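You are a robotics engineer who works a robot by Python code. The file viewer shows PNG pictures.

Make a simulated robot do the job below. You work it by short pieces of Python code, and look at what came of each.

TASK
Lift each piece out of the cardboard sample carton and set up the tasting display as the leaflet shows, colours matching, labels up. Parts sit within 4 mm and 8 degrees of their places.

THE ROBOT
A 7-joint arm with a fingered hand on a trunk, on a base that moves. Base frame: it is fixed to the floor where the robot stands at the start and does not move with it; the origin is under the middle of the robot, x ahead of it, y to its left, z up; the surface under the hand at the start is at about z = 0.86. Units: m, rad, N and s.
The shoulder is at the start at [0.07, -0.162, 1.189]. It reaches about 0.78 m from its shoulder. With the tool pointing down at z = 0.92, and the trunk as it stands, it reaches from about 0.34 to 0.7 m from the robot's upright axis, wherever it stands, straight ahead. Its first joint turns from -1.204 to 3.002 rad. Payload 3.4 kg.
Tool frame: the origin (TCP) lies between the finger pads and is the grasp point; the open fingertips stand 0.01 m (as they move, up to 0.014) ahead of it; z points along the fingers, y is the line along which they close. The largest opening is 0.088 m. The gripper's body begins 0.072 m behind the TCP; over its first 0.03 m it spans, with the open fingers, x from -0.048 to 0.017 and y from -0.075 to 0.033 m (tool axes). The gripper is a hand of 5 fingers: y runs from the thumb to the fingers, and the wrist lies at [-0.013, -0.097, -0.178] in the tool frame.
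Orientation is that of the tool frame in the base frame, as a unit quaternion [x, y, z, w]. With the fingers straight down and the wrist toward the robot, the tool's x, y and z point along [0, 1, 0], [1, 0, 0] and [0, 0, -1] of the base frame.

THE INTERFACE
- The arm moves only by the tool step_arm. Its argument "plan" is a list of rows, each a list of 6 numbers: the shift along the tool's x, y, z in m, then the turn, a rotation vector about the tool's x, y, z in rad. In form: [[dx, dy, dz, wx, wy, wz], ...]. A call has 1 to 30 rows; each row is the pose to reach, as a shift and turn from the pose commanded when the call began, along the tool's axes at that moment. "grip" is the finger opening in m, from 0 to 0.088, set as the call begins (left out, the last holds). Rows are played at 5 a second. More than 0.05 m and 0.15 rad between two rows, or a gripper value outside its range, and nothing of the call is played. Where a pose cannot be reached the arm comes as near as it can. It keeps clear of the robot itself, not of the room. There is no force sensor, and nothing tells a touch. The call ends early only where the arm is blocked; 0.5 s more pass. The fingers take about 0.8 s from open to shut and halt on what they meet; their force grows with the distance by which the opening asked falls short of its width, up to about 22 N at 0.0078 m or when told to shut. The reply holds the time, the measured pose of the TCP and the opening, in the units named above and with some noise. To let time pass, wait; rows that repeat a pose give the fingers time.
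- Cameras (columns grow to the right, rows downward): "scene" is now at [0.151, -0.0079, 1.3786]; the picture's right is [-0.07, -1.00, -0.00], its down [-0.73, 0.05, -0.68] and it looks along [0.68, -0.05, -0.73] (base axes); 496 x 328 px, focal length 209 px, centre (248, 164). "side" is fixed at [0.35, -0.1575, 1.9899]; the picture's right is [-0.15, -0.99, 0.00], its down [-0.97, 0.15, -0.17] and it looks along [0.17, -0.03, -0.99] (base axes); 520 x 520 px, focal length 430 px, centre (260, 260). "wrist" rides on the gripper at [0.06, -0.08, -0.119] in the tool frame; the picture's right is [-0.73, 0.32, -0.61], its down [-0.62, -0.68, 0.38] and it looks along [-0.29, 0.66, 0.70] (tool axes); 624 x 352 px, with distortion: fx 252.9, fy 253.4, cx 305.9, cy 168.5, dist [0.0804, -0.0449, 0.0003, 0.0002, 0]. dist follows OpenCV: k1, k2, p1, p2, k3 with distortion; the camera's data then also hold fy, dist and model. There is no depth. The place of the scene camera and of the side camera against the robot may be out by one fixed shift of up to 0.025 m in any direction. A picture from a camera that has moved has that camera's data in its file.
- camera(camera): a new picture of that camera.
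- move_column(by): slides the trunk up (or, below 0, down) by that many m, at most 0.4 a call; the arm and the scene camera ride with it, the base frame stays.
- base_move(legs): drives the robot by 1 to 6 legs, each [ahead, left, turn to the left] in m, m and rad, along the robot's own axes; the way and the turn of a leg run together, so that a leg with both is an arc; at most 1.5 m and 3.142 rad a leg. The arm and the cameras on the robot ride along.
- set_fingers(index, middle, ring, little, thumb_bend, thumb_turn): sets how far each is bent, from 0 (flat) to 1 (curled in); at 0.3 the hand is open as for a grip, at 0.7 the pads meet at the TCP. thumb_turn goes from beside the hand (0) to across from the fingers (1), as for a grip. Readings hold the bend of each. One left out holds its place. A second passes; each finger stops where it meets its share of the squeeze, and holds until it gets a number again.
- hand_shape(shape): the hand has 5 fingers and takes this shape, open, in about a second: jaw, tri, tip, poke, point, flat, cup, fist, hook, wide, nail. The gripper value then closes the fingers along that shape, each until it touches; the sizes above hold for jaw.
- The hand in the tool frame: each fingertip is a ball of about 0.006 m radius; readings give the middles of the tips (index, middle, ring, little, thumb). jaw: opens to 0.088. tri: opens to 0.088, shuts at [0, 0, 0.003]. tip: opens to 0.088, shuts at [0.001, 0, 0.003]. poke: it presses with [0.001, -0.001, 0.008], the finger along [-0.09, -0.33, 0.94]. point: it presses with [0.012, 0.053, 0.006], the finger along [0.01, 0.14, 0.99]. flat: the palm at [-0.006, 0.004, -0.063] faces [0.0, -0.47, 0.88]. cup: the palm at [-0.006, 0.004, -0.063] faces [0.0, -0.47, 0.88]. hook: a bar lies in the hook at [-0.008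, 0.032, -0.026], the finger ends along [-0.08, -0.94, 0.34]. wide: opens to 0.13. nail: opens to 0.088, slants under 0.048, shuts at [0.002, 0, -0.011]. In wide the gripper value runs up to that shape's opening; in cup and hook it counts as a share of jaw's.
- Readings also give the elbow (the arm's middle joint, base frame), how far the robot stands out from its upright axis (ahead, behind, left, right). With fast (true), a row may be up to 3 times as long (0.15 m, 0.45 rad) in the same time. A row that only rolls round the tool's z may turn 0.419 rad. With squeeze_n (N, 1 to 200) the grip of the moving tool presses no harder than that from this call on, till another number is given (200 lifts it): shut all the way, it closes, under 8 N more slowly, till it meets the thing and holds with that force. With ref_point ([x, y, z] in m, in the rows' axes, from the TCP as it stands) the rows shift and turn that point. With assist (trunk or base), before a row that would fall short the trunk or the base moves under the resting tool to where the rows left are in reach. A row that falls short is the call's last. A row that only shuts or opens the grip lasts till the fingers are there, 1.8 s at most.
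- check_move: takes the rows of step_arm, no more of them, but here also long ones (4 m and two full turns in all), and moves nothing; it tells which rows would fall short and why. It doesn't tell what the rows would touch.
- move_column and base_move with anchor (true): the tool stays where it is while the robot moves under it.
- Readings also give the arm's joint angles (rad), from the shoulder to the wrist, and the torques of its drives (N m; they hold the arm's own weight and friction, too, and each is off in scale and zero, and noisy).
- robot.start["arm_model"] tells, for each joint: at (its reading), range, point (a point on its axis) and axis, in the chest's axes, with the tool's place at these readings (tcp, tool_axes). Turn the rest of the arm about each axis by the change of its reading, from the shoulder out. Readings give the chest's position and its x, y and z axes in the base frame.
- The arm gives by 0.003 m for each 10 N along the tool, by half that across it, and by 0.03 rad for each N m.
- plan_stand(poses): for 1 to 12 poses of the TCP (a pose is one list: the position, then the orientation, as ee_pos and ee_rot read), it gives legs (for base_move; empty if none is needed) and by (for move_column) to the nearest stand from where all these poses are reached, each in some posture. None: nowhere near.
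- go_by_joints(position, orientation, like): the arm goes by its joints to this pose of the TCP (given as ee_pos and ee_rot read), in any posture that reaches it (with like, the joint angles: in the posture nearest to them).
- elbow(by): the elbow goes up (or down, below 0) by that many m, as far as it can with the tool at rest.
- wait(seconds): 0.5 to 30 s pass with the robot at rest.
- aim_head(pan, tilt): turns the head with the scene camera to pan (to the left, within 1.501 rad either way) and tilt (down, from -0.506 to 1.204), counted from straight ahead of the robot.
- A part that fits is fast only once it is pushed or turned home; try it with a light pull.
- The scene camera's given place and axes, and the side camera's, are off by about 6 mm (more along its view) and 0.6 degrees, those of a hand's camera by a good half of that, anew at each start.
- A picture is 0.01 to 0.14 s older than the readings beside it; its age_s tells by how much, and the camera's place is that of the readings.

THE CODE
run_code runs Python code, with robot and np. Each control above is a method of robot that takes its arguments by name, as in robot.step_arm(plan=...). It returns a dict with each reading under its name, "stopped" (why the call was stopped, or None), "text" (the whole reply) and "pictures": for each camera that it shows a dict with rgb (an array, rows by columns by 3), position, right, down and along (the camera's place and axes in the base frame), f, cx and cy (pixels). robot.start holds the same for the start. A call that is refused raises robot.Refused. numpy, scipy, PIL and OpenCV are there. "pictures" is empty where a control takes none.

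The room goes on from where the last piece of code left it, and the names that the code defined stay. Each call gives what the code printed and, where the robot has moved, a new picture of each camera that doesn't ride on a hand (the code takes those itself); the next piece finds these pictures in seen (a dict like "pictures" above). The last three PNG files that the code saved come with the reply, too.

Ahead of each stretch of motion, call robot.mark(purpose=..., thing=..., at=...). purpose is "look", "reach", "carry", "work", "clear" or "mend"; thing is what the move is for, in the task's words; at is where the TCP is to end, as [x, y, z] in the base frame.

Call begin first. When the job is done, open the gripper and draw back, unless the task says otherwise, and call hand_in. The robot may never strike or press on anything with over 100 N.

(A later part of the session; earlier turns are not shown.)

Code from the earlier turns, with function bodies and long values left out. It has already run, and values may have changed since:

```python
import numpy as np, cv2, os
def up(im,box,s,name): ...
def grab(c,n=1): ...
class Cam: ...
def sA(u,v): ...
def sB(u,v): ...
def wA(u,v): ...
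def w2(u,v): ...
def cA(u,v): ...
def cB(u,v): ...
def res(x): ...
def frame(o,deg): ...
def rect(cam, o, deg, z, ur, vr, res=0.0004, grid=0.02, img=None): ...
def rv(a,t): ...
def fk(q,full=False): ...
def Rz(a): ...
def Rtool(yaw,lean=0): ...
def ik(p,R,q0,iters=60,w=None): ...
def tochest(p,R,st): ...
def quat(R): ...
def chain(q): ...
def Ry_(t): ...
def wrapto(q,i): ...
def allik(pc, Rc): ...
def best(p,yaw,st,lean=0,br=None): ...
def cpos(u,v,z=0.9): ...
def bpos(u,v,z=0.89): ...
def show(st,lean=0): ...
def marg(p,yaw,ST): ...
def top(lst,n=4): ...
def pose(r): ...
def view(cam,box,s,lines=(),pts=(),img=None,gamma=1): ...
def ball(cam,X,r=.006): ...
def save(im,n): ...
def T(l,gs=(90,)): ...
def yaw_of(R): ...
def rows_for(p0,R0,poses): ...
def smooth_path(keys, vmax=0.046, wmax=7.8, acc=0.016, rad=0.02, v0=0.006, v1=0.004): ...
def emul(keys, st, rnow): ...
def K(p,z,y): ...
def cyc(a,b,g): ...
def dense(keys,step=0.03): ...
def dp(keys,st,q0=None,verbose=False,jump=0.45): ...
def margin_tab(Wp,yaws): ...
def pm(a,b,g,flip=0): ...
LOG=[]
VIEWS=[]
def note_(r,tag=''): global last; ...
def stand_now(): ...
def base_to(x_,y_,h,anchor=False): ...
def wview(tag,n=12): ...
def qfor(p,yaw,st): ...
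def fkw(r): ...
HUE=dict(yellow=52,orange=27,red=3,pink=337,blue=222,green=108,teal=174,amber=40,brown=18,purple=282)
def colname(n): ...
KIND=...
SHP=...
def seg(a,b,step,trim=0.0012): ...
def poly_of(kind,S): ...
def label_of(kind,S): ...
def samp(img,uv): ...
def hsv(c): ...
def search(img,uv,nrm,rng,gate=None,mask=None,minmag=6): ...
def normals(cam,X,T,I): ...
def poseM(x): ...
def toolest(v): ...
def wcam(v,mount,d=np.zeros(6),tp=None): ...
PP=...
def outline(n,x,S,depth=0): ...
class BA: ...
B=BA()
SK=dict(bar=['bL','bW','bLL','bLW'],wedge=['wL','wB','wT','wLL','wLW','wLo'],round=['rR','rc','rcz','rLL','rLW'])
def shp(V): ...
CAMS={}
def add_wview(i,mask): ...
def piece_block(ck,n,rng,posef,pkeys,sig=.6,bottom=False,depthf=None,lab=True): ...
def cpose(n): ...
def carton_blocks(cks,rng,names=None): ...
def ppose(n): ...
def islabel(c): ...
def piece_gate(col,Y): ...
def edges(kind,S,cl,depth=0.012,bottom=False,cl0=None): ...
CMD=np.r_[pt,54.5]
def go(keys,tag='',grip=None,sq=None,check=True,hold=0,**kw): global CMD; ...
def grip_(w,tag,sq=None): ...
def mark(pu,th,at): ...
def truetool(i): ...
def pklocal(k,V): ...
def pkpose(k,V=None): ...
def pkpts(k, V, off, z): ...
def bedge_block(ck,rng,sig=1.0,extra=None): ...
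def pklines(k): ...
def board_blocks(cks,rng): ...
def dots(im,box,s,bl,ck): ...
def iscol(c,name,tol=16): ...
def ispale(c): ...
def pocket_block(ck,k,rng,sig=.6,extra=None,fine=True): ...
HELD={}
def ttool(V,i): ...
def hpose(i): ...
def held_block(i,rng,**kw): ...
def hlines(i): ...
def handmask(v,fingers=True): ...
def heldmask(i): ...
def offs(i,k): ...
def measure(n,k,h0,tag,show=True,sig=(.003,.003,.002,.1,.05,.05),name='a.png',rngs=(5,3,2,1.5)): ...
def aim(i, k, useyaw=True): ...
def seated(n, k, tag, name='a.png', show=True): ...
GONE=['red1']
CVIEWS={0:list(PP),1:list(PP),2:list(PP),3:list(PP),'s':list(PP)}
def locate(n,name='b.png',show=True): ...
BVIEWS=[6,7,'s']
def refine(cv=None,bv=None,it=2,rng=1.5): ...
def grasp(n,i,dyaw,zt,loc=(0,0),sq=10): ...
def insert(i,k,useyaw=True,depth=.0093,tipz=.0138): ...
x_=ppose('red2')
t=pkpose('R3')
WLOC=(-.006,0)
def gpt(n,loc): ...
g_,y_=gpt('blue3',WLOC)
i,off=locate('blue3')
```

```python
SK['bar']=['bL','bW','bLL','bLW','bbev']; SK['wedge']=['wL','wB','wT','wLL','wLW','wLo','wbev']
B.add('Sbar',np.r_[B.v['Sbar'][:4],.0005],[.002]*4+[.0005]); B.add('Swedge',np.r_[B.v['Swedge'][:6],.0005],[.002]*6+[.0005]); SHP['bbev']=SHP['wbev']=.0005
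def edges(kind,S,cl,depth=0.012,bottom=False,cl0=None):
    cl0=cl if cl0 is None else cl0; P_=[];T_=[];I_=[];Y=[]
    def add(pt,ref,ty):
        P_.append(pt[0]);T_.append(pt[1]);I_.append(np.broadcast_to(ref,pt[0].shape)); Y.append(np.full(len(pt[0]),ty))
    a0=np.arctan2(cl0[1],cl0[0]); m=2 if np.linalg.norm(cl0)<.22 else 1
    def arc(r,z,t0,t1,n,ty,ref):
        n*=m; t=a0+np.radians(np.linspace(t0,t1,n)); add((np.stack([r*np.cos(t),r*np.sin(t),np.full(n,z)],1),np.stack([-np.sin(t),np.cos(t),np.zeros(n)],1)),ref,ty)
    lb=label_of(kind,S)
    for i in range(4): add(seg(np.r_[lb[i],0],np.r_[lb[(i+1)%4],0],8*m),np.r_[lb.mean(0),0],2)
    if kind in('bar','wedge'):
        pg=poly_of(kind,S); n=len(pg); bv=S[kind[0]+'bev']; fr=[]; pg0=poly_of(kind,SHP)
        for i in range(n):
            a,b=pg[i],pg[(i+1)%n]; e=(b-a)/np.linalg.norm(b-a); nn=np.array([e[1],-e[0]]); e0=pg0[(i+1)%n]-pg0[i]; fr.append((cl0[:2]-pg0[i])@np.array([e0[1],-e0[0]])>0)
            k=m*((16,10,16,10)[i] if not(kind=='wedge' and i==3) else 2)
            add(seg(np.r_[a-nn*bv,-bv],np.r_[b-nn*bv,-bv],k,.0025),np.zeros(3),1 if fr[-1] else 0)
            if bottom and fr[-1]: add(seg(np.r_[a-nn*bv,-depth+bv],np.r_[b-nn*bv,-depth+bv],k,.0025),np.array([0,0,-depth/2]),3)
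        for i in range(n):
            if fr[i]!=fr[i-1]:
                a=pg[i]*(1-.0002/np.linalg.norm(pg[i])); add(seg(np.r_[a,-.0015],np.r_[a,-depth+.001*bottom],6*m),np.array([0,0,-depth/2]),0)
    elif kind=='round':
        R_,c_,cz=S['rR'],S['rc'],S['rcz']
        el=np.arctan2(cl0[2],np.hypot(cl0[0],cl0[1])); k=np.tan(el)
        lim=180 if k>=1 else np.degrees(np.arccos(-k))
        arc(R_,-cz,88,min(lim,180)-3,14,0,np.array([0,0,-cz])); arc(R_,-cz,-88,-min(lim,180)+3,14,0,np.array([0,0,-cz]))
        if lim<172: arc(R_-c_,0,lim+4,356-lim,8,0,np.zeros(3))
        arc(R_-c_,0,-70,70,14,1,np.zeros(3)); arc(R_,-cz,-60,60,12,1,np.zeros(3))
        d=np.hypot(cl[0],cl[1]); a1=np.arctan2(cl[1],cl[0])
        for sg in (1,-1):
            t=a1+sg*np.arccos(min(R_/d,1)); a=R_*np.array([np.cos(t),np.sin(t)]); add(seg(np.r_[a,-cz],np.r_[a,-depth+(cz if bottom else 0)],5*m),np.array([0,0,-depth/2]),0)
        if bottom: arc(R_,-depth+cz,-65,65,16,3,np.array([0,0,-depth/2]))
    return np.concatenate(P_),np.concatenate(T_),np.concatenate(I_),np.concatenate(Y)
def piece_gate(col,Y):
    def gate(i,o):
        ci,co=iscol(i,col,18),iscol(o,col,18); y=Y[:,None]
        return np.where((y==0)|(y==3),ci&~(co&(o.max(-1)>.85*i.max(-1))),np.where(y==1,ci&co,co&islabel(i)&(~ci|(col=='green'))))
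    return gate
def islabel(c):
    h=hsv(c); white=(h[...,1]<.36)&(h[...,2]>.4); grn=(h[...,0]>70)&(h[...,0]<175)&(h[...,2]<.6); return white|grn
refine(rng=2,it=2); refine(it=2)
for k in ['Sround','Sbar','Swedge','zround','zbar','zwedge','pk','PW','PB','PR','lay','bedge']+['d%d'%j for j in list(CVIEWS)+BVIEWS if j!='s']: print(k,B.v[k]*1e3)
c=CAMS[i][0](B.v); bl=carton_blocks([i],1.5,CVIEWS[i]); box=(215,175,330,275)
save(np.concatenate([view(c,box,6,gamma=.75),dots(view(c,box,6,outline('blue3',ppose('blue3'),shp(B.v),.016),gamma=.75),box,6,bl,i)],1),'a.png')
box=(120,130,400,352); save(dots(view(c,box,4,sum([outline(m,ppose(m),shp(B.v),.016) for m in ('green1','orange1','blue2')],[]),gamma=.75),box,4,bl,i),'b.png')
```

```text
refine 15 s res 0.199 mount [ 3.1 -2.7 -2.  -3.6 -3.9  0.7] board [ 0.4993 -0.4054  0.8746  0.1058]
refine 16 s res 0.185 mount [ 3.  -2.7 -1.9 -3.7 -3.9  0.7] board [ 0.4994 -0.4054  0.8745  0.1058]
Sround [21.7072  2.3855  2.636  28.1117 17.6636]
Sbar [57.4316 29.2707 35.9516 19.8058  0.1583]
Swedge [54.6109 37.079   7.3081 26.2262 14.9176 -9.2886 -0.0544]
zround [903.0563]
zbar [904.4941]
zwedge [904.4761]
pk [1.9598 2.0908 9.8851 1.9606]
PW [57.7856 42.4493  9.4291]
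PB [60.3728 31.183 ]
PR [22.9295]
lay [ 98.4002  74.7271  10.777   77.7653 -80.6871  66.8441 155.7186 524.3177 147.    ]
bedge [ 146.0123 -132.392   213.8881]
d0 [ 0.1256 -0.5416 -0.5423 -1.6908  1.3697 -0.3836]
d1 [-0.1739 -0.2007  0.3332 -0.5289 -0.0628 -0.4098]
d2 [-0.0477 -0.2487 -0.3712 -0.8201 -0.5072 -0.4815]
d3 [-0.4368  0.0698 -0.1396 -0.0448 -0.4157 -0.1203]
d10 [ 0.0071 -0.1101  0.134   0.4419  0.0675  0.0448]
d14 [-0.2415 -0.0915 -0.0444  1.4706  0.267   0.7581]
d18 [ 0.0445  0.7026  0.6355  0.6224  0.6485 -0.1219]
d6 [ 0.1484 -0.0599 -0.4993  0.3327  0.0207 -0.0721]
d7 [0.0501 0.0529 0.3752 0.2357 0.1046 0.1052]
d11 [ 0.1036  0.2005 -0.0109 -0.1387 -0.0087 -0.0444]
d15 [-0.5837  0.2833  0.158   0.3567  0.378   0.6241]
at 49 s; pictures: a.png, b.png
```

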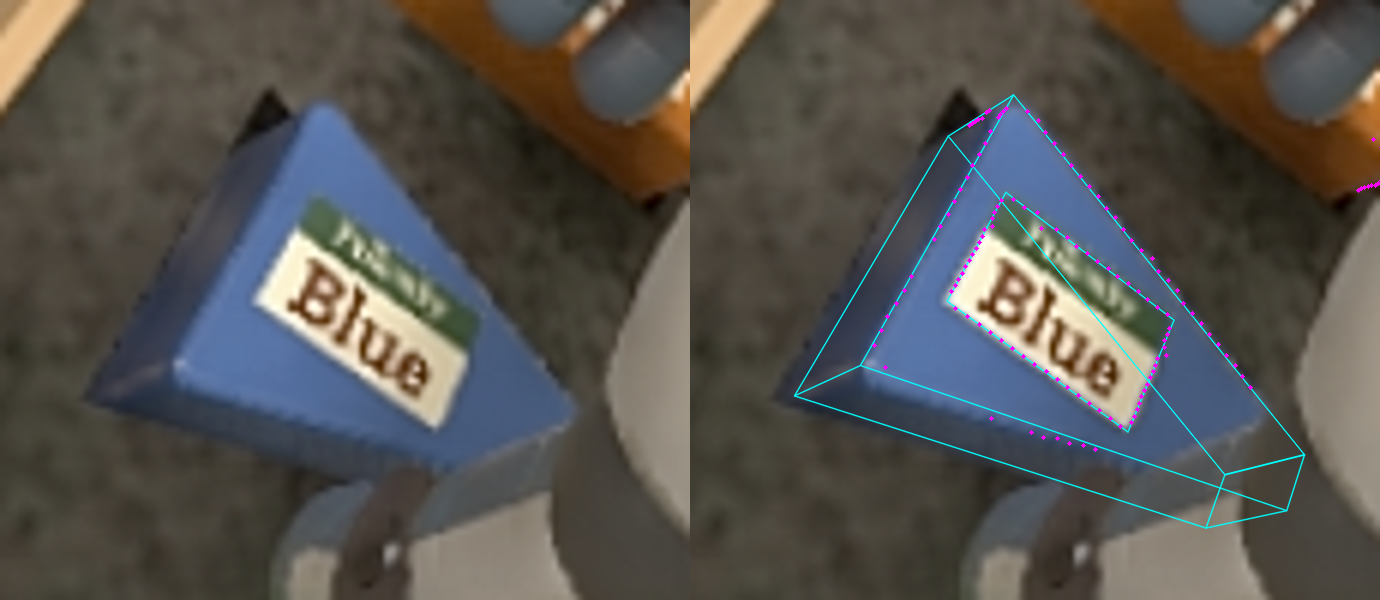

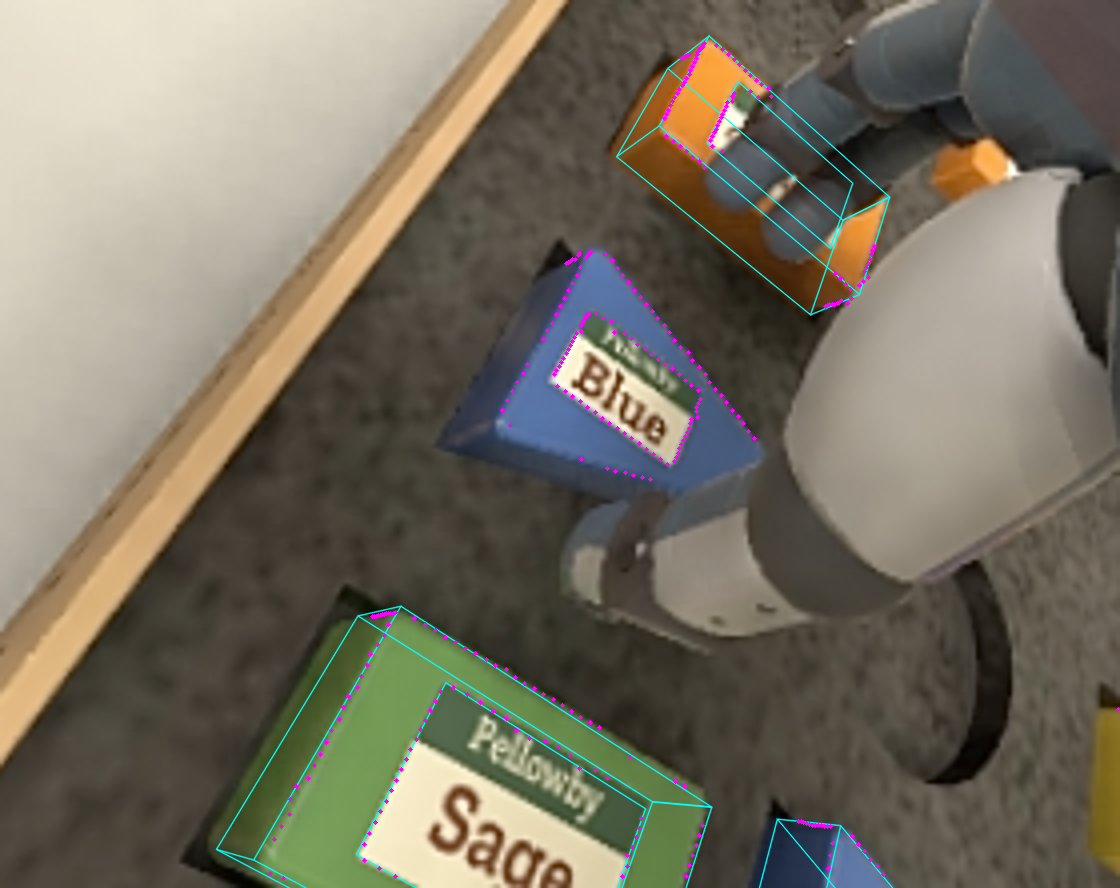

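```python
edges_round=edges
def inset(pg,r):
    n=len(pg); out=[]; N=[]
    for i in range(n):
        e=pg[(i+1)%n]-pg[i]; e/=np.linalg.norm(e); N.append(np.array([e[1],-e[0]]))
    for i in range(n): a,b=N[i-1],N[i]; out.append(pg[i]-r*(a+b)/(1+a@b))
    return np.array(out),np.array(N)
def edges(kind,S,cl,depth=0.012,bottom=False,cl0=None):
    if kind=='round': return edges_round(kind,S,cl,depth,bottom,cl0)
    cl0=cl if cl0 is None else cl0; P_=[];T_=[];I_=[];Y=[]; m=2 if np.linalg.norm(cl0)<.22 else 1
    def add(pt,ref,ty):
        P_.append(pt[0]);T_.append(pt[1]);I_.append(np.broadcast_to(ref,pt[0].shape)); Y.append(np.full(len(pt[0]),ty))
    def sil(pt,out,r):
        n=np.cross(pt[1][0],pt[0][0]-cl); n/=np.linalg.norm(n); return pt[0]+r*n*np.sign(n@out),pt[1]
    lb=label_of(kind,S)
    for i in range(4): add(seg(np.r_[lb[i],0],np.r_[lb[(i+1)%4],0],8*m),np.r_[lb.mean(0),0],2)
    r=S[kind[0]+'bev']; pg,N=inset(poly_of(kind,S),r); pg0,N0=inset(poly_of(kind,SHP),0); n=4; fr=[(cl0[:2]-pg0[i])@N0[i]>0 for i in range(n)]
    for i in range(n):
        a,b=pg[i],pg[(i+1)%n]; nn=np.r_[N[i],0]; k=m*((16,10,16,10)[i] if not(kind=='wedge' and i==3) else 2); pt=seg(np.r_[a,-r],np.r_[b,-r],k,.001)
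        if fr[i]:
            add((pt[0]+r*(.8*nn+[0,0,.6]),pt[1]),np.zeros(3),1)
            if bottom: add(sil(seg(np.r_[a,-depth+r],np.r_[b,-depth+r],k,.001),nn+[0,0,-1],r),np.array([0,0,-depth/2]),3)
        else: add(sil(pt,nn+[0,0,1],r),np.zeros(3),0)
        if fr[i]!=fr[i-1]: add(sil(seg(np.r_[a,-r],np.r_[a,-depth+r*bottom],6*m,.0007),np.r_[N[i]+N[i-1],0],r),np.array([0,0,-depth/2]),0)
    return np.concatenate(P_),np.concatenate(T_),np.concatenate(I_),np.concatenate(Y)
def piece_block(ck,n,rng,posef,pkeys,sig=.6,bottom=False,depthf=None,lab=True):
    camf,cks,img,mask=CAMS[ck]; col=colname(n); kind=KIND[col]
    cam=camf(B.v); p,R=posef(B.v); cl0=R.T@(cam.pos-p); q=(p-cam.pos)@cam.R
    if q[2]<.05 or abs(q[0]/q[2])>1.5 or abs(q[1]/q[2])>.95: return None
    def model(V):
        cam=camf(V); p,R=posef(V); P_,T_,I_,Y=edges(kind,shp(V),R.T@(cam.pos-p),depth=.012 if depthf is None else depthf(V),bottom=bottom,cl0=cl0); return cam,P_@R.T+p,T_@R.T,I_@R.T+p,Y
    cam,X,T_,I_,Y=model(B.v)
    uv,nr=normals(cam,X,T_,I_); ob,ok=search(img,uv,nr,rng,piece_gate(col,Y),mask)
    if not lab: ok&=Y!=2
    if ok.sum()<8: return None
    w=np.where(Y[ok]==1,.8 if kind in('round','jar') else .35,1)
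    def f(V):
        cam,X,_,_,_=model(V); return ((cam.proj(X[ok])-ob[ok])*nr[ok]).sum(1)*w
    f.ob=ob[ok]; f.ck=ck; f.n=n; f.Y=Y[ok]
    return (f,cks+pkeys+['S'+kind],sig)
B.add('Sbar',[.0582,.030,.036,.0198,.0013],[.002]*4+[.0004]); B.add('Swedge',[.0556,.039,.0076,.0262,.0149,-.0093,.0013],[.002]*6+[.0004])
refine(rng=2,it=2); refine(it=2)
for k in ['Sround','Sbar','Swedge','zround','zbar','zwedge','pk','PW','PB','PR']: print(k,B.v[k]*1e3)
c=CAMS[i][0](B.v); bl=carton_blocks([i],1.5,CVIEWS[i]); box=(215,175,330,275)
save(np.concatenate([view(c,box,6,gamma=.75),dots(view(c,box,6,outline('blue3',ppose('blue3'),shp(B.v),.016),gamma=.75),box,6,bl,i)],1),'a.png')
```

```text
refine 17 s res 0.149 mount [ 2.8 -2.6 -1.9 -3.4 -3.5  0.6] board [ 0.4995 -0.4055  0.8744  0.1059]
refine 17 s res 0.138 mount [ 2.8 -2.6 -1.9 -3.3 -3.7  0.7] board [ 0.4996 -0.4055  0.8743  0.1058]
Sround [21.7181  2.3818  2.6266 28.1305 17.6792]
Sbar [57.7726 29.7696 36.1304 19.8926  2.0983]
Swedge [55.6653 39.7485  8.0722 26.1451 14.9365 -9.8137  2.2262]
zround [902.8589]
zbar [904.7768]
zwedge [904.8089]
pk [1.9646 2.0836 9.8856 1.9599]
PW [57.8154 42.469   9.4312]
PB [60.4009 31.2059]
PR [22.9374]
at 49 s; pictures: a.png
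```

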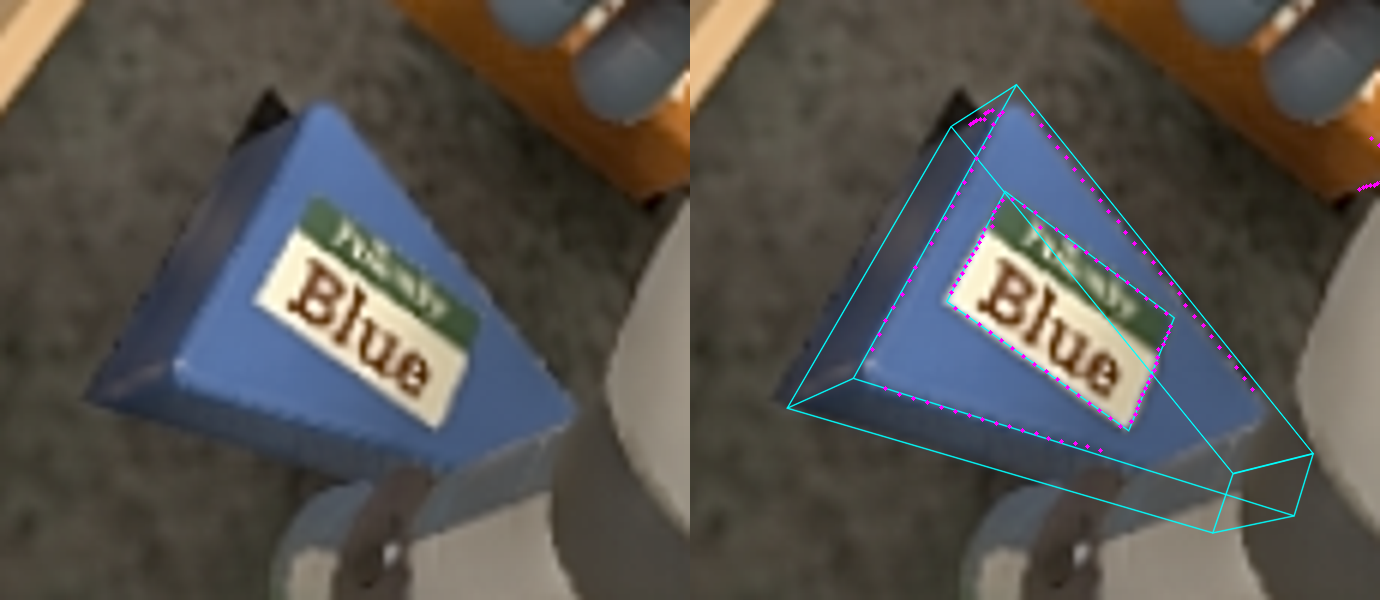

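```python
def grasp(n,i,dyaw,zt,loc=(0,0),sq=10,w=None):
    x_=ppose(n); tp,tR=ttool(B.v,i); off=tp-VIEWS[i]['cmd'][:3]; yo=(yaw_of(tR)-VIEWS[i]['cmd'][3]+180)%360-180
    yaw=np.degrees(x_[3])+dyaw-yo if KIND[colname(n)]!='round' else CMD[3]
    t=np.r_[x_[:2]+(Rz(x_[3])@[loc[0],loc[1],0])[:2],zt]-off
    go([np.r_[t+[0,0,min(.018,(CMD[2]-t[2])*.65)],yaw],np.r_[t,yaw]],'down',vmax=.014 if w is None else .009,rad=.005,grip=w)
    print('   dtorque',np.round(np.array(last['joint torques'])-LOG[-2][1]['joint torques'],2))
    grip_(0,'shut',sq)
grasp('blue3',i,90,.9036,WLOC,w=.042)
C3=grab('scene',10); save(view(Cam(C3),(90,105,190,185),8,gamma=.6),'b.png')
v=wview('blue3 gripped'); save(view(Cam(v['p']),(220,140,380,300),5,gamma=.75),'a.png')
```

```text
down: t=50.4 p=[0.4903 0.1183 0.9049] yaw=99.52 tilt=[ 0.01 -0.11] w=0.0413 q=[ 1.2   0.26 -1.68  1.44  1.53 -0.74 -0.51] stop=None
   rows 4 ee-cmd [ 0.5  0.3 -0.2] fk-cmd [-0.1  0.3  0.9] dyaw -0.04 chest z 1.2699
   dtorque [-0.23 -0.61 -0.16  0.26  0.07 -0.09 -0.04]
shut: t=52.2 p=[0.4903 0.1183 0.9049] yaw=99.52 tilt=[ 0.01 -0.11] w=0.0237 q=[ 1.2   0.26 -1.68  1.44  1.53 -0.74 -0.51] stop=None
   tips [[6.5, 20.0, 3.0], [-7.8, 15.2, 3.5], [0.1, -18.6, 1.5]] [0.57, 0.62, 0.99, 1.0, 0.59, 1.0]
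at 52 s; pictures: scene, side, b.png, a.png
```

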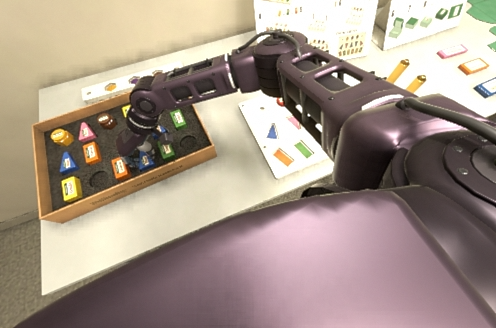

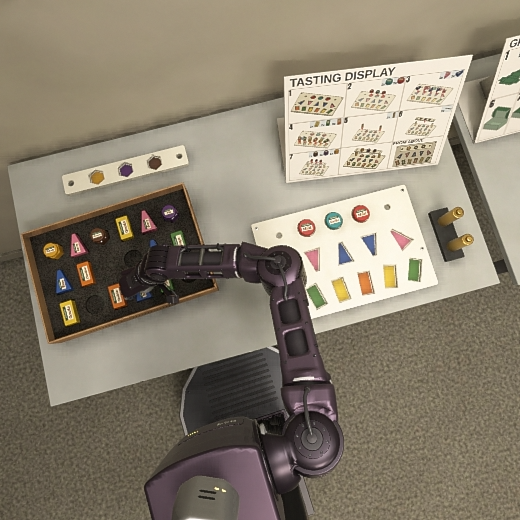

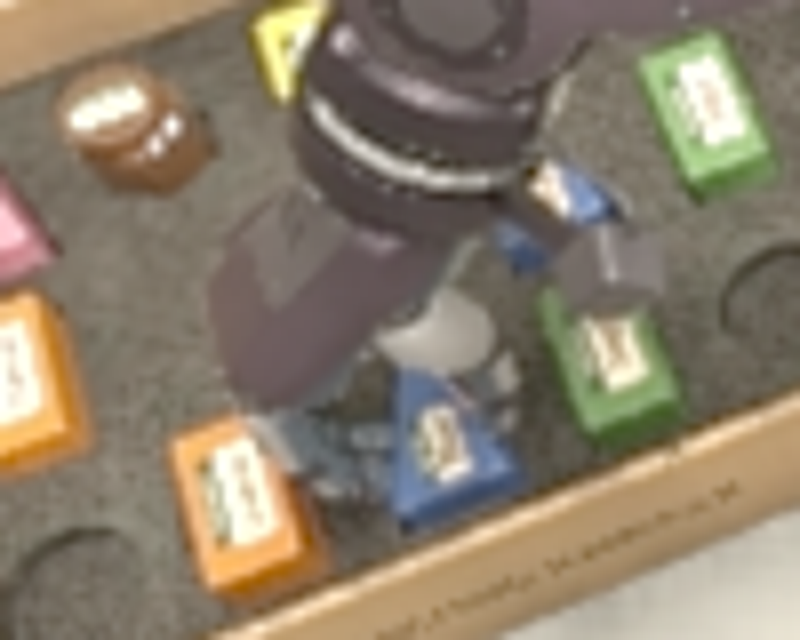

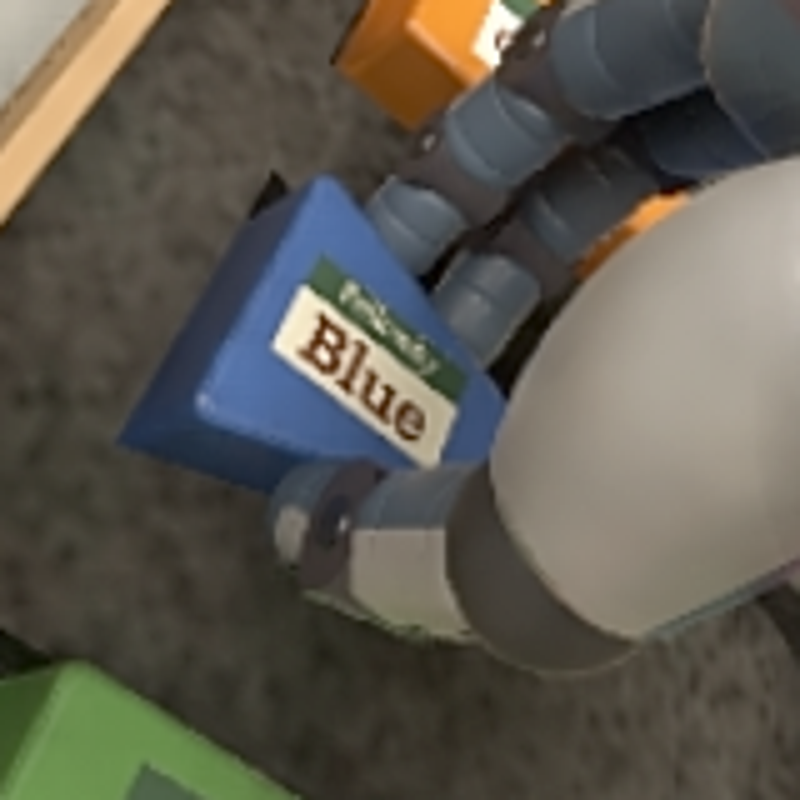

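```python
def carry(n,k,g,loc,thing,zh=.911,zt=.967,yaw=None,bow=0):
    GONE.append(n); t=pkpose(k); y1=np.degrees(t[3])+g if yaw is None else yaw
    p1=t[:2]+(Rz(t[3])@[loc[0],loc[1],0])[:2]
    mark('carry',thing,[p1[0],p1[1],t[2]+.014])
    mid=[[(CMD[0]+p1[0])/2+bow,(CMD[1]+p1[1])/2,zt,(CMD[3]+y1)/2]] if bow else []
    go([[CMD[0],CMD[1],zt,CMD[3]]]+mid+[[p1[0],p1[1],zt-.01,y1],[p1[0],p1[1],zh,y1]],'carry',rad=[.022]+[.1]*len(mid)+[.02])
    return look(n,k,g,loc)
def look(n,k,g,loc,zrel=.001):
    h=-(Rz(np.radians(-g))@[loc[0],loc[1],0]); h[2]=zrel
    i=measure(n,k,np.r_[h,np.radians(-g),0,0],n+' over '+k,sig=(.003,.003,.001,.1,.03,.03)); BVIEWS.append(i); print('   tips',np.round(np.array(last['fingertips'])[[0,1,4]]*1e3,1).tolist()); return i
i=carry('blue3','W3',90,WLOC,'blue wedge')
C3=grab('scene',10); save(view(Cam(C3),(270,70,370,150),8,gamma=.6),'b.png')
```

```text
carry: t=56.1 p=[ 0.5049 -0.4034  0.9115] yaw=95.96 tilt=[-0.23  0.1 ] w=0.0229 q=[ 1.02  1.3  -1.5   1.23  2.29 -1.21 -1.9 ] stop=None
   rows 17 ee-cmd [0.7 1.5 0.5] fk-cmd [-0.3  0.6  1.7] dyaw -0.05 chest z 1.269
view 20: h [-0.8 -4.1 -1.4] [-93.6  -5.3   1.4] n 102 res 0.23 | d [ 0.2  1.9  0.2  0.4 -0.9 -0.1] n 534 res 0.25
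   pocket-piece mm [ -0.84  -1.97 -12.84] dyaw 3.65 tilt [-5.3  0.9] true-cmd [0.4 3.4 1.5]
   tips [[6.7, 18.6, 4.0], [-6.9, 15.0, 2.9], [0.1, -18.6, 1.5]]
at 56 s; pictures: scene, side, a.png, b.png
```

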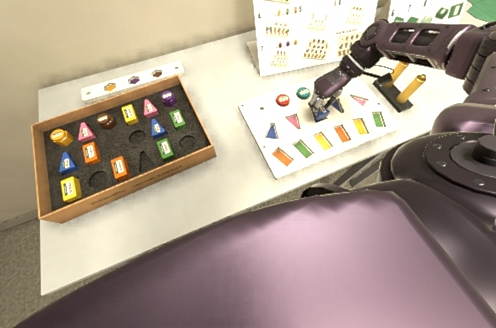

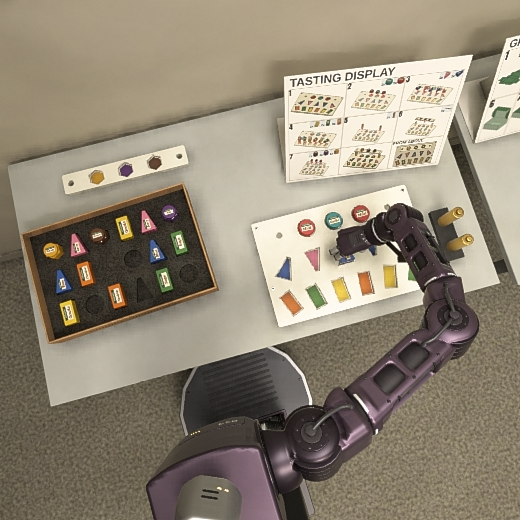

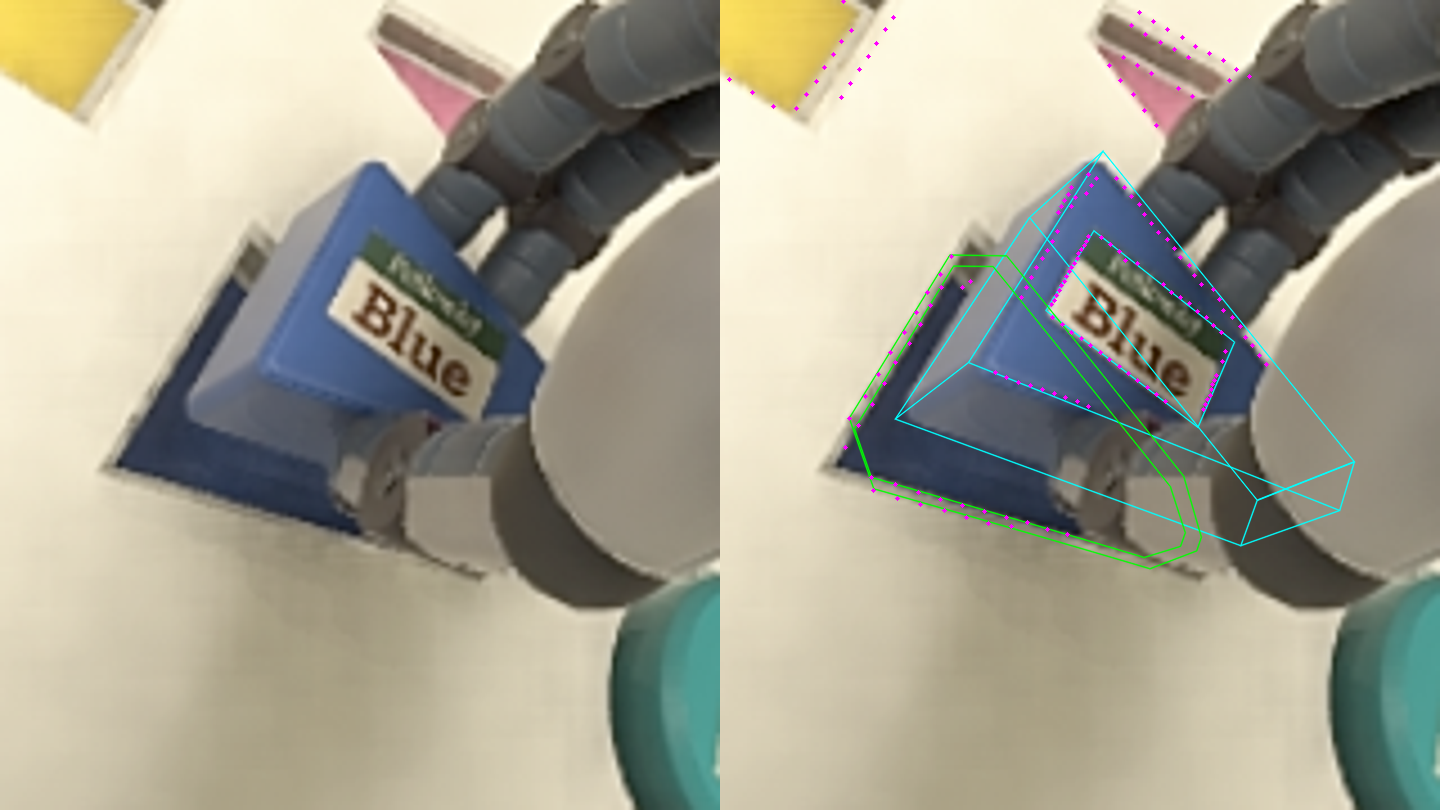

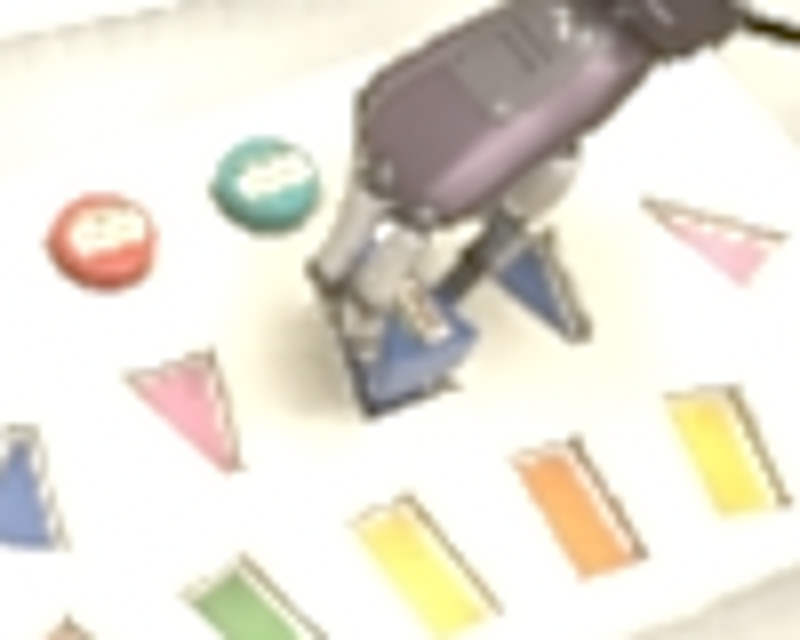

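```python
def huey(c,name,tol=25):
    h=hsv(c); d=np.abs((h[...,0]-HUE[name]+180)%360-180); return (d<tol)&(h[...,1]>(.36 if name in('yellow','orange','amber') else .1))&(h[...,2]>.08)
def piece_gate(col,Y):
    def gate(i,o):
        ci,co=iscol(i,col,18),iscol(o,col,18); hi,ho=huey(i,col),huey(o,col); y=Y[:,None]
        sil=(ci&~(co&(o.max(-1)>.85*i.max(-1))))|(hi&(y==3)&(~ho|(o.sum(-1)<.9*i.sum(-1))))|(hi&ispale(o)&(o.sum(-1)>1.2*i.sum(-1)))
        return np.where((y==0)|(y==3),sil,np.where(y==1,ci&ho,co&islabel(i)&(~ci|(col=='green'))))
    return gate
def refit(i,free=(),rngs=(3,2,1.5),name='a.png',box=(225,160,335,270)):
    for rng in rngs:
        bl=[held_block(i,rng)]
        for it in range(2): B.step(bl,['h%d'%i]+list(free),c=max(1,rng/2))
    h=B.v['h%d'%i]; f=bl[0][0]; r_=f(B.v); print(i,'h',np.round(h[:3]*1e3,2),np.round(np.degrees(h[3:]),2),'sd',np.round(B.sd['h%d'%i][:3]*1e3,2),np.round(np.degrees(B.sd['h%d'%i][3:]),2),[(y,int((f.Y==y).sum()),round(float(np.median(r_[f.Y==y])),2)) for y in np.unique(f.Y)],[B.v[k] for k in free])
    c=CAMS[i][0](B.v); save(np.concatenate([view(c,box,6,gamma=.75),dots(view(c,box,6,hlines(i),gamma=.75),box,6,bl,i)],1),name)
B.prior['h20']=(B.prior['h20'][0],np.array([.003,.003,.003,.1,.1,.1])); B.prior['Hwedge']=(np.array([.024]),np.array([.0007]))
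refit(20,['Hwedge'])
add_wview(19,handmask(VIEWS[19],False)); HELD[19]='blue3'; B.add('h19',[0,-.006,.001,-np.pi/2,0,0],[.003,.003,.003,.1,.1,.1])
for rng in (4,2,1.5):
    bl=[piece_block(19,'blue3',rng,hpose(19),['h19'])]
    for it in range(2): B.step(bl,['h19'],c=max(1,rng/2))
print(np.round(B.v['h19'][:3]*1e3,2),np.round(np.degrees(B.v['h19'][3:]),2)); HELD.pop(19)
```

```text
20 h [-0.26 -3.97 -2.03] [-90.95  -2.19   1.09] sd [0.42 0.27 0.57] [0.49 0.69 0.54] [(np.int64(0), 27, -0.07), (np.int64(1), 29, 0.29), (np.int64(2), 58, -0.05), (np.int64(3), 14, -0.02)] [array([0.0243])]
[ 0.89 -5.3  -3.45] [-92.53  -3.27  -0.57]
at 56 s; pictures: a.png
```

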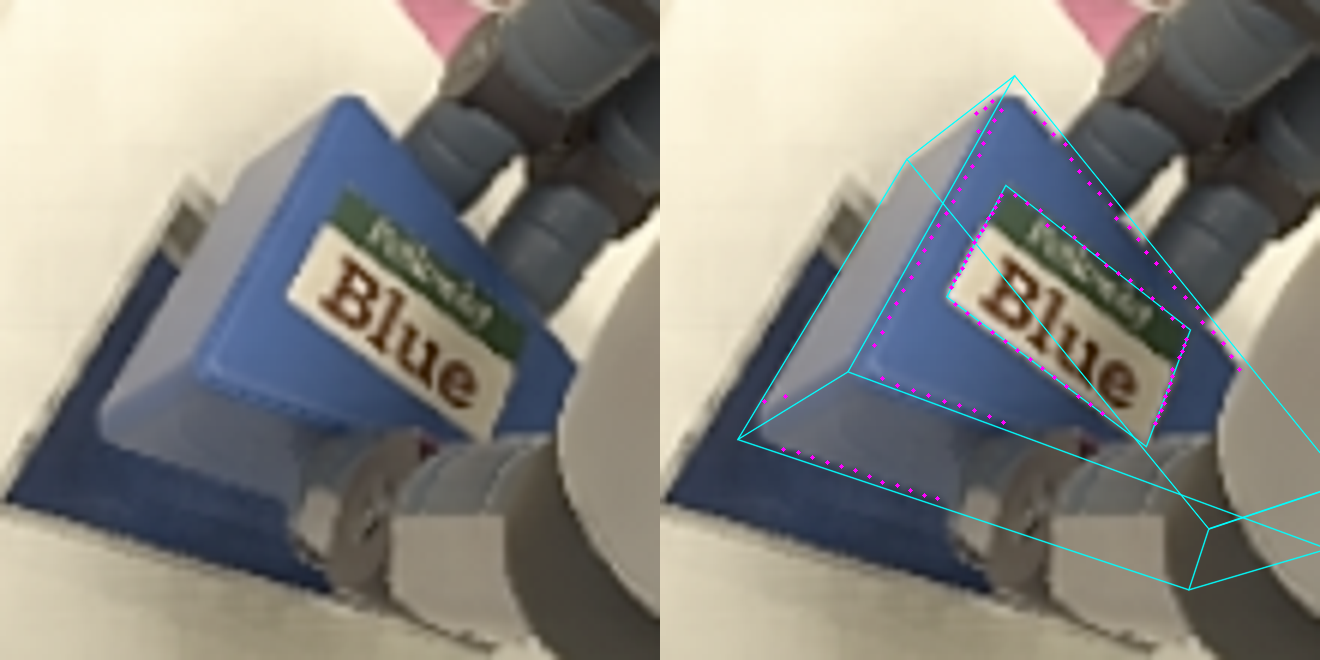

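```python
for ck in [0,1,2,3,10,14,18,'s']:
    bl=carton_blocks([ck],1.5,CVIEWS[ck]); s=''
    for f,_,_ in bl:
        if KIND[colname(f.n)]=='wedge' or f.n in('yellow1','orange1'):
            r_=f(B.v); s+=f' | {f.n} '+' '.join(f'{y}:{np.median(r_[f.Y==y]):+.2f}({(f.Y==y).sum()})' for y in np.unique(f.Y))
    print(ck,s)
names=[m for m in PP if m not in GONE]; CVIEWS[19]=names
B.prior['d19']=(np.zeros(6),np.array([.001]*3+[.0015]*3))
for rng in (3,1.5):
    bl=carton_blocks([19],rng,names)
    for it in range(2): rr=B.step(bl,['d19'])
print([(b[0].n,len(b[0].ob)) for b in bl],ttool(B.v,19)[0],B.sd['d19']*1e3,hpose(19)(B.v)[0],ppose('blue3'))
c=CAMS[19][0](B.v); box=(225,160,335,270)
im1=view(c,box,6,outline('blue3',ppose('blue3'),shp(B.v),.016),gamma=.75)
x_=ppose('blue3'); 
im2=np.concatenate([rect(CAMS[j][0](B.v),x_[:2],np.degrees(x_[3]),x_[2],(-.035,.035),(-.025,.025),res=.0001,grid=.005) for j in (14,18,19)],1)
save(im1,'a.png'); save(im2,'b.png')
```

```text
0  | pink1 0:+0.08(28) 1:-0.12(6) 2:-0.14(17) | pink2 0:+0.10(17) 1:-0.09(1) 2:-0.14(13) | blue1 0:+0.08(46) 1:-0.05(10) 2:-0.08(32) | blue2 0:-0.12(24) 1:-0.04(13) 2:-0.20(27) | yellow1 0:+0.01(38) 1:-0.12(23) 2:-0.08(28) | orange1 0:+0.06(38) 1:-0.02(26) 2:-0.14(26) | blue3 0:+0.14(27) 1:-0.03(22) 2:-0.19(31)
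1  | pink1 0:+0.09(29) 1:-0.11(6) 2:-0.22(18) | pink2 0:+0.16(9) 2:-0.80(3) | blue1 0:+0.20(45) 1:-0.07(10) 2:-0.18(30) | blue2 0:+0.27(25) 1:-0.04(15) 2:-0.09(30) | yellow1 0:+0.05(38) 1:-0.07(26) 2:-0.16(29) | orange1 0:+0.11(38) 1:-0.04(26) 2:-0.06(26) | blue3 0:+0.31(25) 1:-0.02(13) 2:-0.18(26)
2  | blue1 0:+0.02(30) 1:-0.12(13) 2:+0.05(31) | yellow1 0:+0.00(38) 1:-0.10(26) 2:+0.06(28) | orange1 0:-0.07(15) 1:+0.09(18) 2:-0.03(16)
3  | blue1 0:+0.09(12) 1:-0.20(5) 2:-0.02(5) | yellow1 0:+0.03(76) 1:-0.20(51) 2:+0.05(61) | orange1 0:+0.11(34) 1:+0.09(31) 2:-0.05(54)
10  | pink1 0:+0.14(4) 1:-0.21(20) 2:-0.89(2) | pink2 0:+0.01(20) 1:-0.23(7) 2:-0.13(19) | blue1 0:-0.07(15) 1:-0.18(20) 2:-0.14(19) | blue2 0:+0.18(33) 1:+0.27(32) 2:+0.04(56) | orange1 0:+0.03(96) 1:-0.27(32) 2:+0.02(60) | blue3 0:-0.18(88) 2:+0.12(63)
14  | pink2 0:+0.48(11) 1:-0.27(4) 2:-0.19(5) | blue2 0:+0.02(45) 1:-0.15(10) 2:-0.04(32) | orange1 0:+0.16(12) 1:-0.28(17) 2:-0.23(13) | blue3 0:-0.08(56) 1:-0.17(52) 2:-0.07(64)
18  | blue2 0:+0.08(16) 1:-0.20(3) | yellow1 0:-0.04(32) 1:-0.22(26) 2:-0.13(28) | orange1 0:-0.09(41) 1:-0.10(31) 2:+0.07(17) | blue3 0:-0.10(37) 1:-0.07(37) 2:+0.01(64)
s  | pink1 0:+0.17(25) 1:-0.05(13) 2:-0.02(13) | pink2 0:+0.13(25) 1:-0.04(6) 2:-0.05(22) | blue1 0:-0.01(30) 1:-0.03(19) 2:-0.12(28) | blue2 0:-0.01(29) 1:-0.02(10) 2:-0.16(30) | yellow1 0:-0.05(38) 1:-0.07(26) 2:-0.15(18) | orange1 0:-0.01(38) 1:-0.03(26) 2:-0.03(24) | blue3 0:+0.07(29) 1:-0.02(11) 2:-0.13(32)
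[('yellow2', 28), ('blue2', 21), ('yellow1', 85), ('orange1', 74), ('green1', 115)] [0.4899 0.1194 0.9062] [0.0719 0.0619 0.1353 0.8127 0.9089 0.493 ] [0.495  0.1211 0.9027] [0.495  0.1198 0.9048 0.1664]
at 56 s; pictures: a.png, b.png
```

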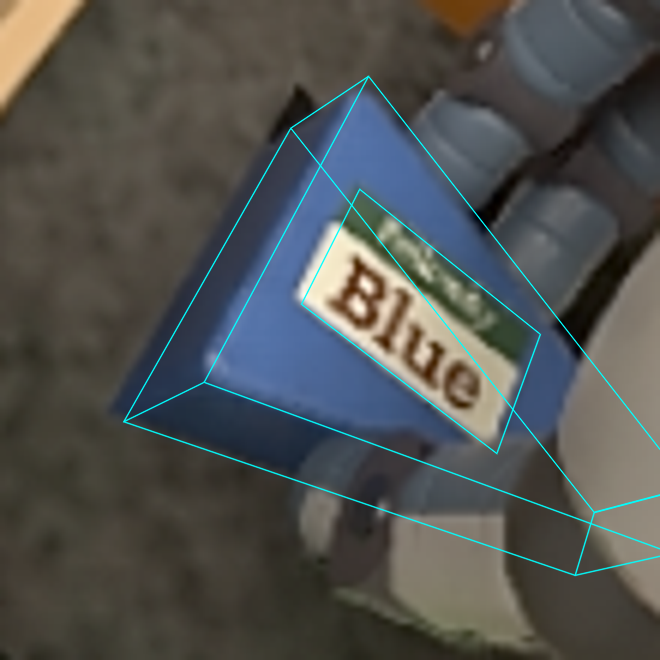

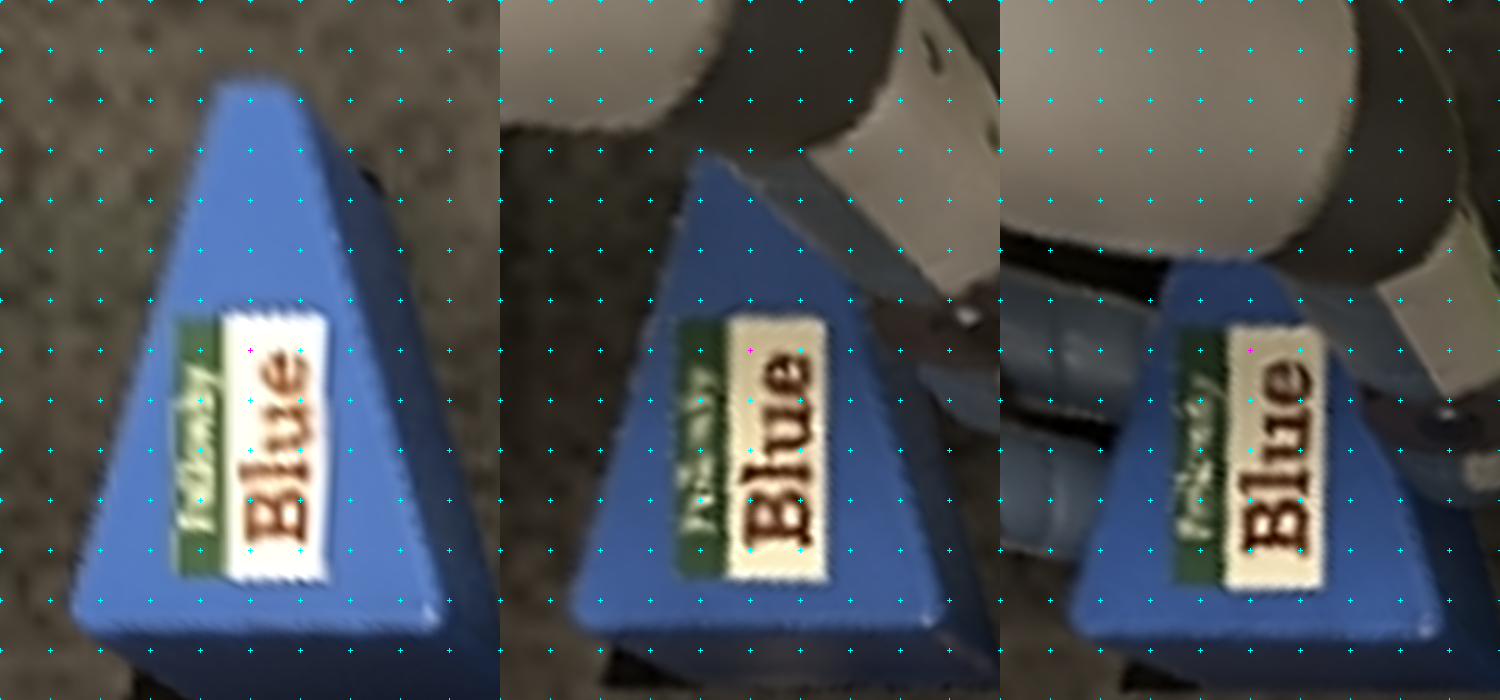

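```python
def piece_gate(col,Y):
    def gate(i,o):
        ci,co=iscol(i,col,18),iscol(o,col,18); hi,ho=huey(i,col),huey(o,col); y=Y[:,None]
        sil=(ci&~(co&(o.max(-1)>.85*i.max(-1))))|((hi|(hsv(i)[...,1]<.15))&ispale(o)&(o.sum(-1)>1.15*i.sum(-1)))
        return np.where(y==3,True,np.where(y==0,sil,np.where(y==1,ci&(ho|(hsv(o)[...,1]<.2)),co&islabel(i)&(~ci|(col=='green')))))
    return gate
m0=B.prior['h20'][0].copy(); m0[2]=-.0014; B.prior['h20']=(m0,np.array([.003,.003,.0006,.1,.04,.04]))
refit(20,['Hwedge'],rngs=(2,1.5))
refine(cv=[3,10,14,18],it=2); print(B.v['PB'],B.v['PW'],B.v['lay'],B.v['Hwedge'])
print(offs(20,'W3')); a,zb=aim(20,'W3'); print(a-CMD,zb)
go([a+[0,0,.009,0],a+[0,0,.0035,0]],'rim',vmax=.008,rad=.003,v0=.005,v1=.003)
i2=measure('blue3','W3',B.v['h20'],'blue3 at rim',sig=(.002,.002,.0005,.05,.03,.03),name='b.png',rngs=(2,1.5))
```

```text
20 h [-0.64 -3.65 -1.5 ] [-90.94  -2.01   1.04] sd [0.29 0.17 0.39] [0.3  0.31 0.49] [(np.int64(0), 35, 0.02), (np.int64(1), 29, -0.29), (np.int64(2), 58, 0.02), (np.int64(3), 32, -0.01)] [array([0.0242])]
refine 13 s res 0.133 mount [ 1.8 -2.8 -1.6 -3.  -3.3 -1.3] board [ 0.4999 -0.4066  0.8744  0.1075]
[0.0597 0.0317] [0.0577 0.0424 0.0094] [ 0.0984  0.0746  0.0109  0.0776 -0.0806  0.0667  0.1581  0.5241  0.147 ] [0.0241]
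(array([ 0.5096, -0.4033,  0.8869]), array([ 0.5108, -0.4054,  0.8744,  0.1075]), np.float64(1.0137334486254872), array([-2.0225,  0.7882]))
[ 0.0012 -0.0022 -0.0125  1.0137] 0.8729363136703449
rim: t=56.8 p=[ 0.5048 -0.4073  0.9033] yaw=97.22 tilt=[-0.24  0.21] w=0.0229 q=[ 1.    1.28 -1.5   1.18  2.3  -1.22 -1.95] stop=None
   rows 2 ee-cmd [-0.6 -0.1  1.3] fk-cmd [-0.9  0.7  2.1] dyaw 0.02 chest z 1.269
view 21: h [-1.  -4.1 -1.4] [-90.9  -2.1   1. ] n 152 res 0.14 | d [ 0.2  1.7  0.1  0.6  0.3 -1.8] n 508 res 0.12
   pocket-piece mm [ 0.51  0.01 -3.81] dyaw -0.04 tilt [-2.   0.5] true-cmd [-0.2  2.5  1.8]
at 57 s; pictures: scene, side, a.png, b.png
```

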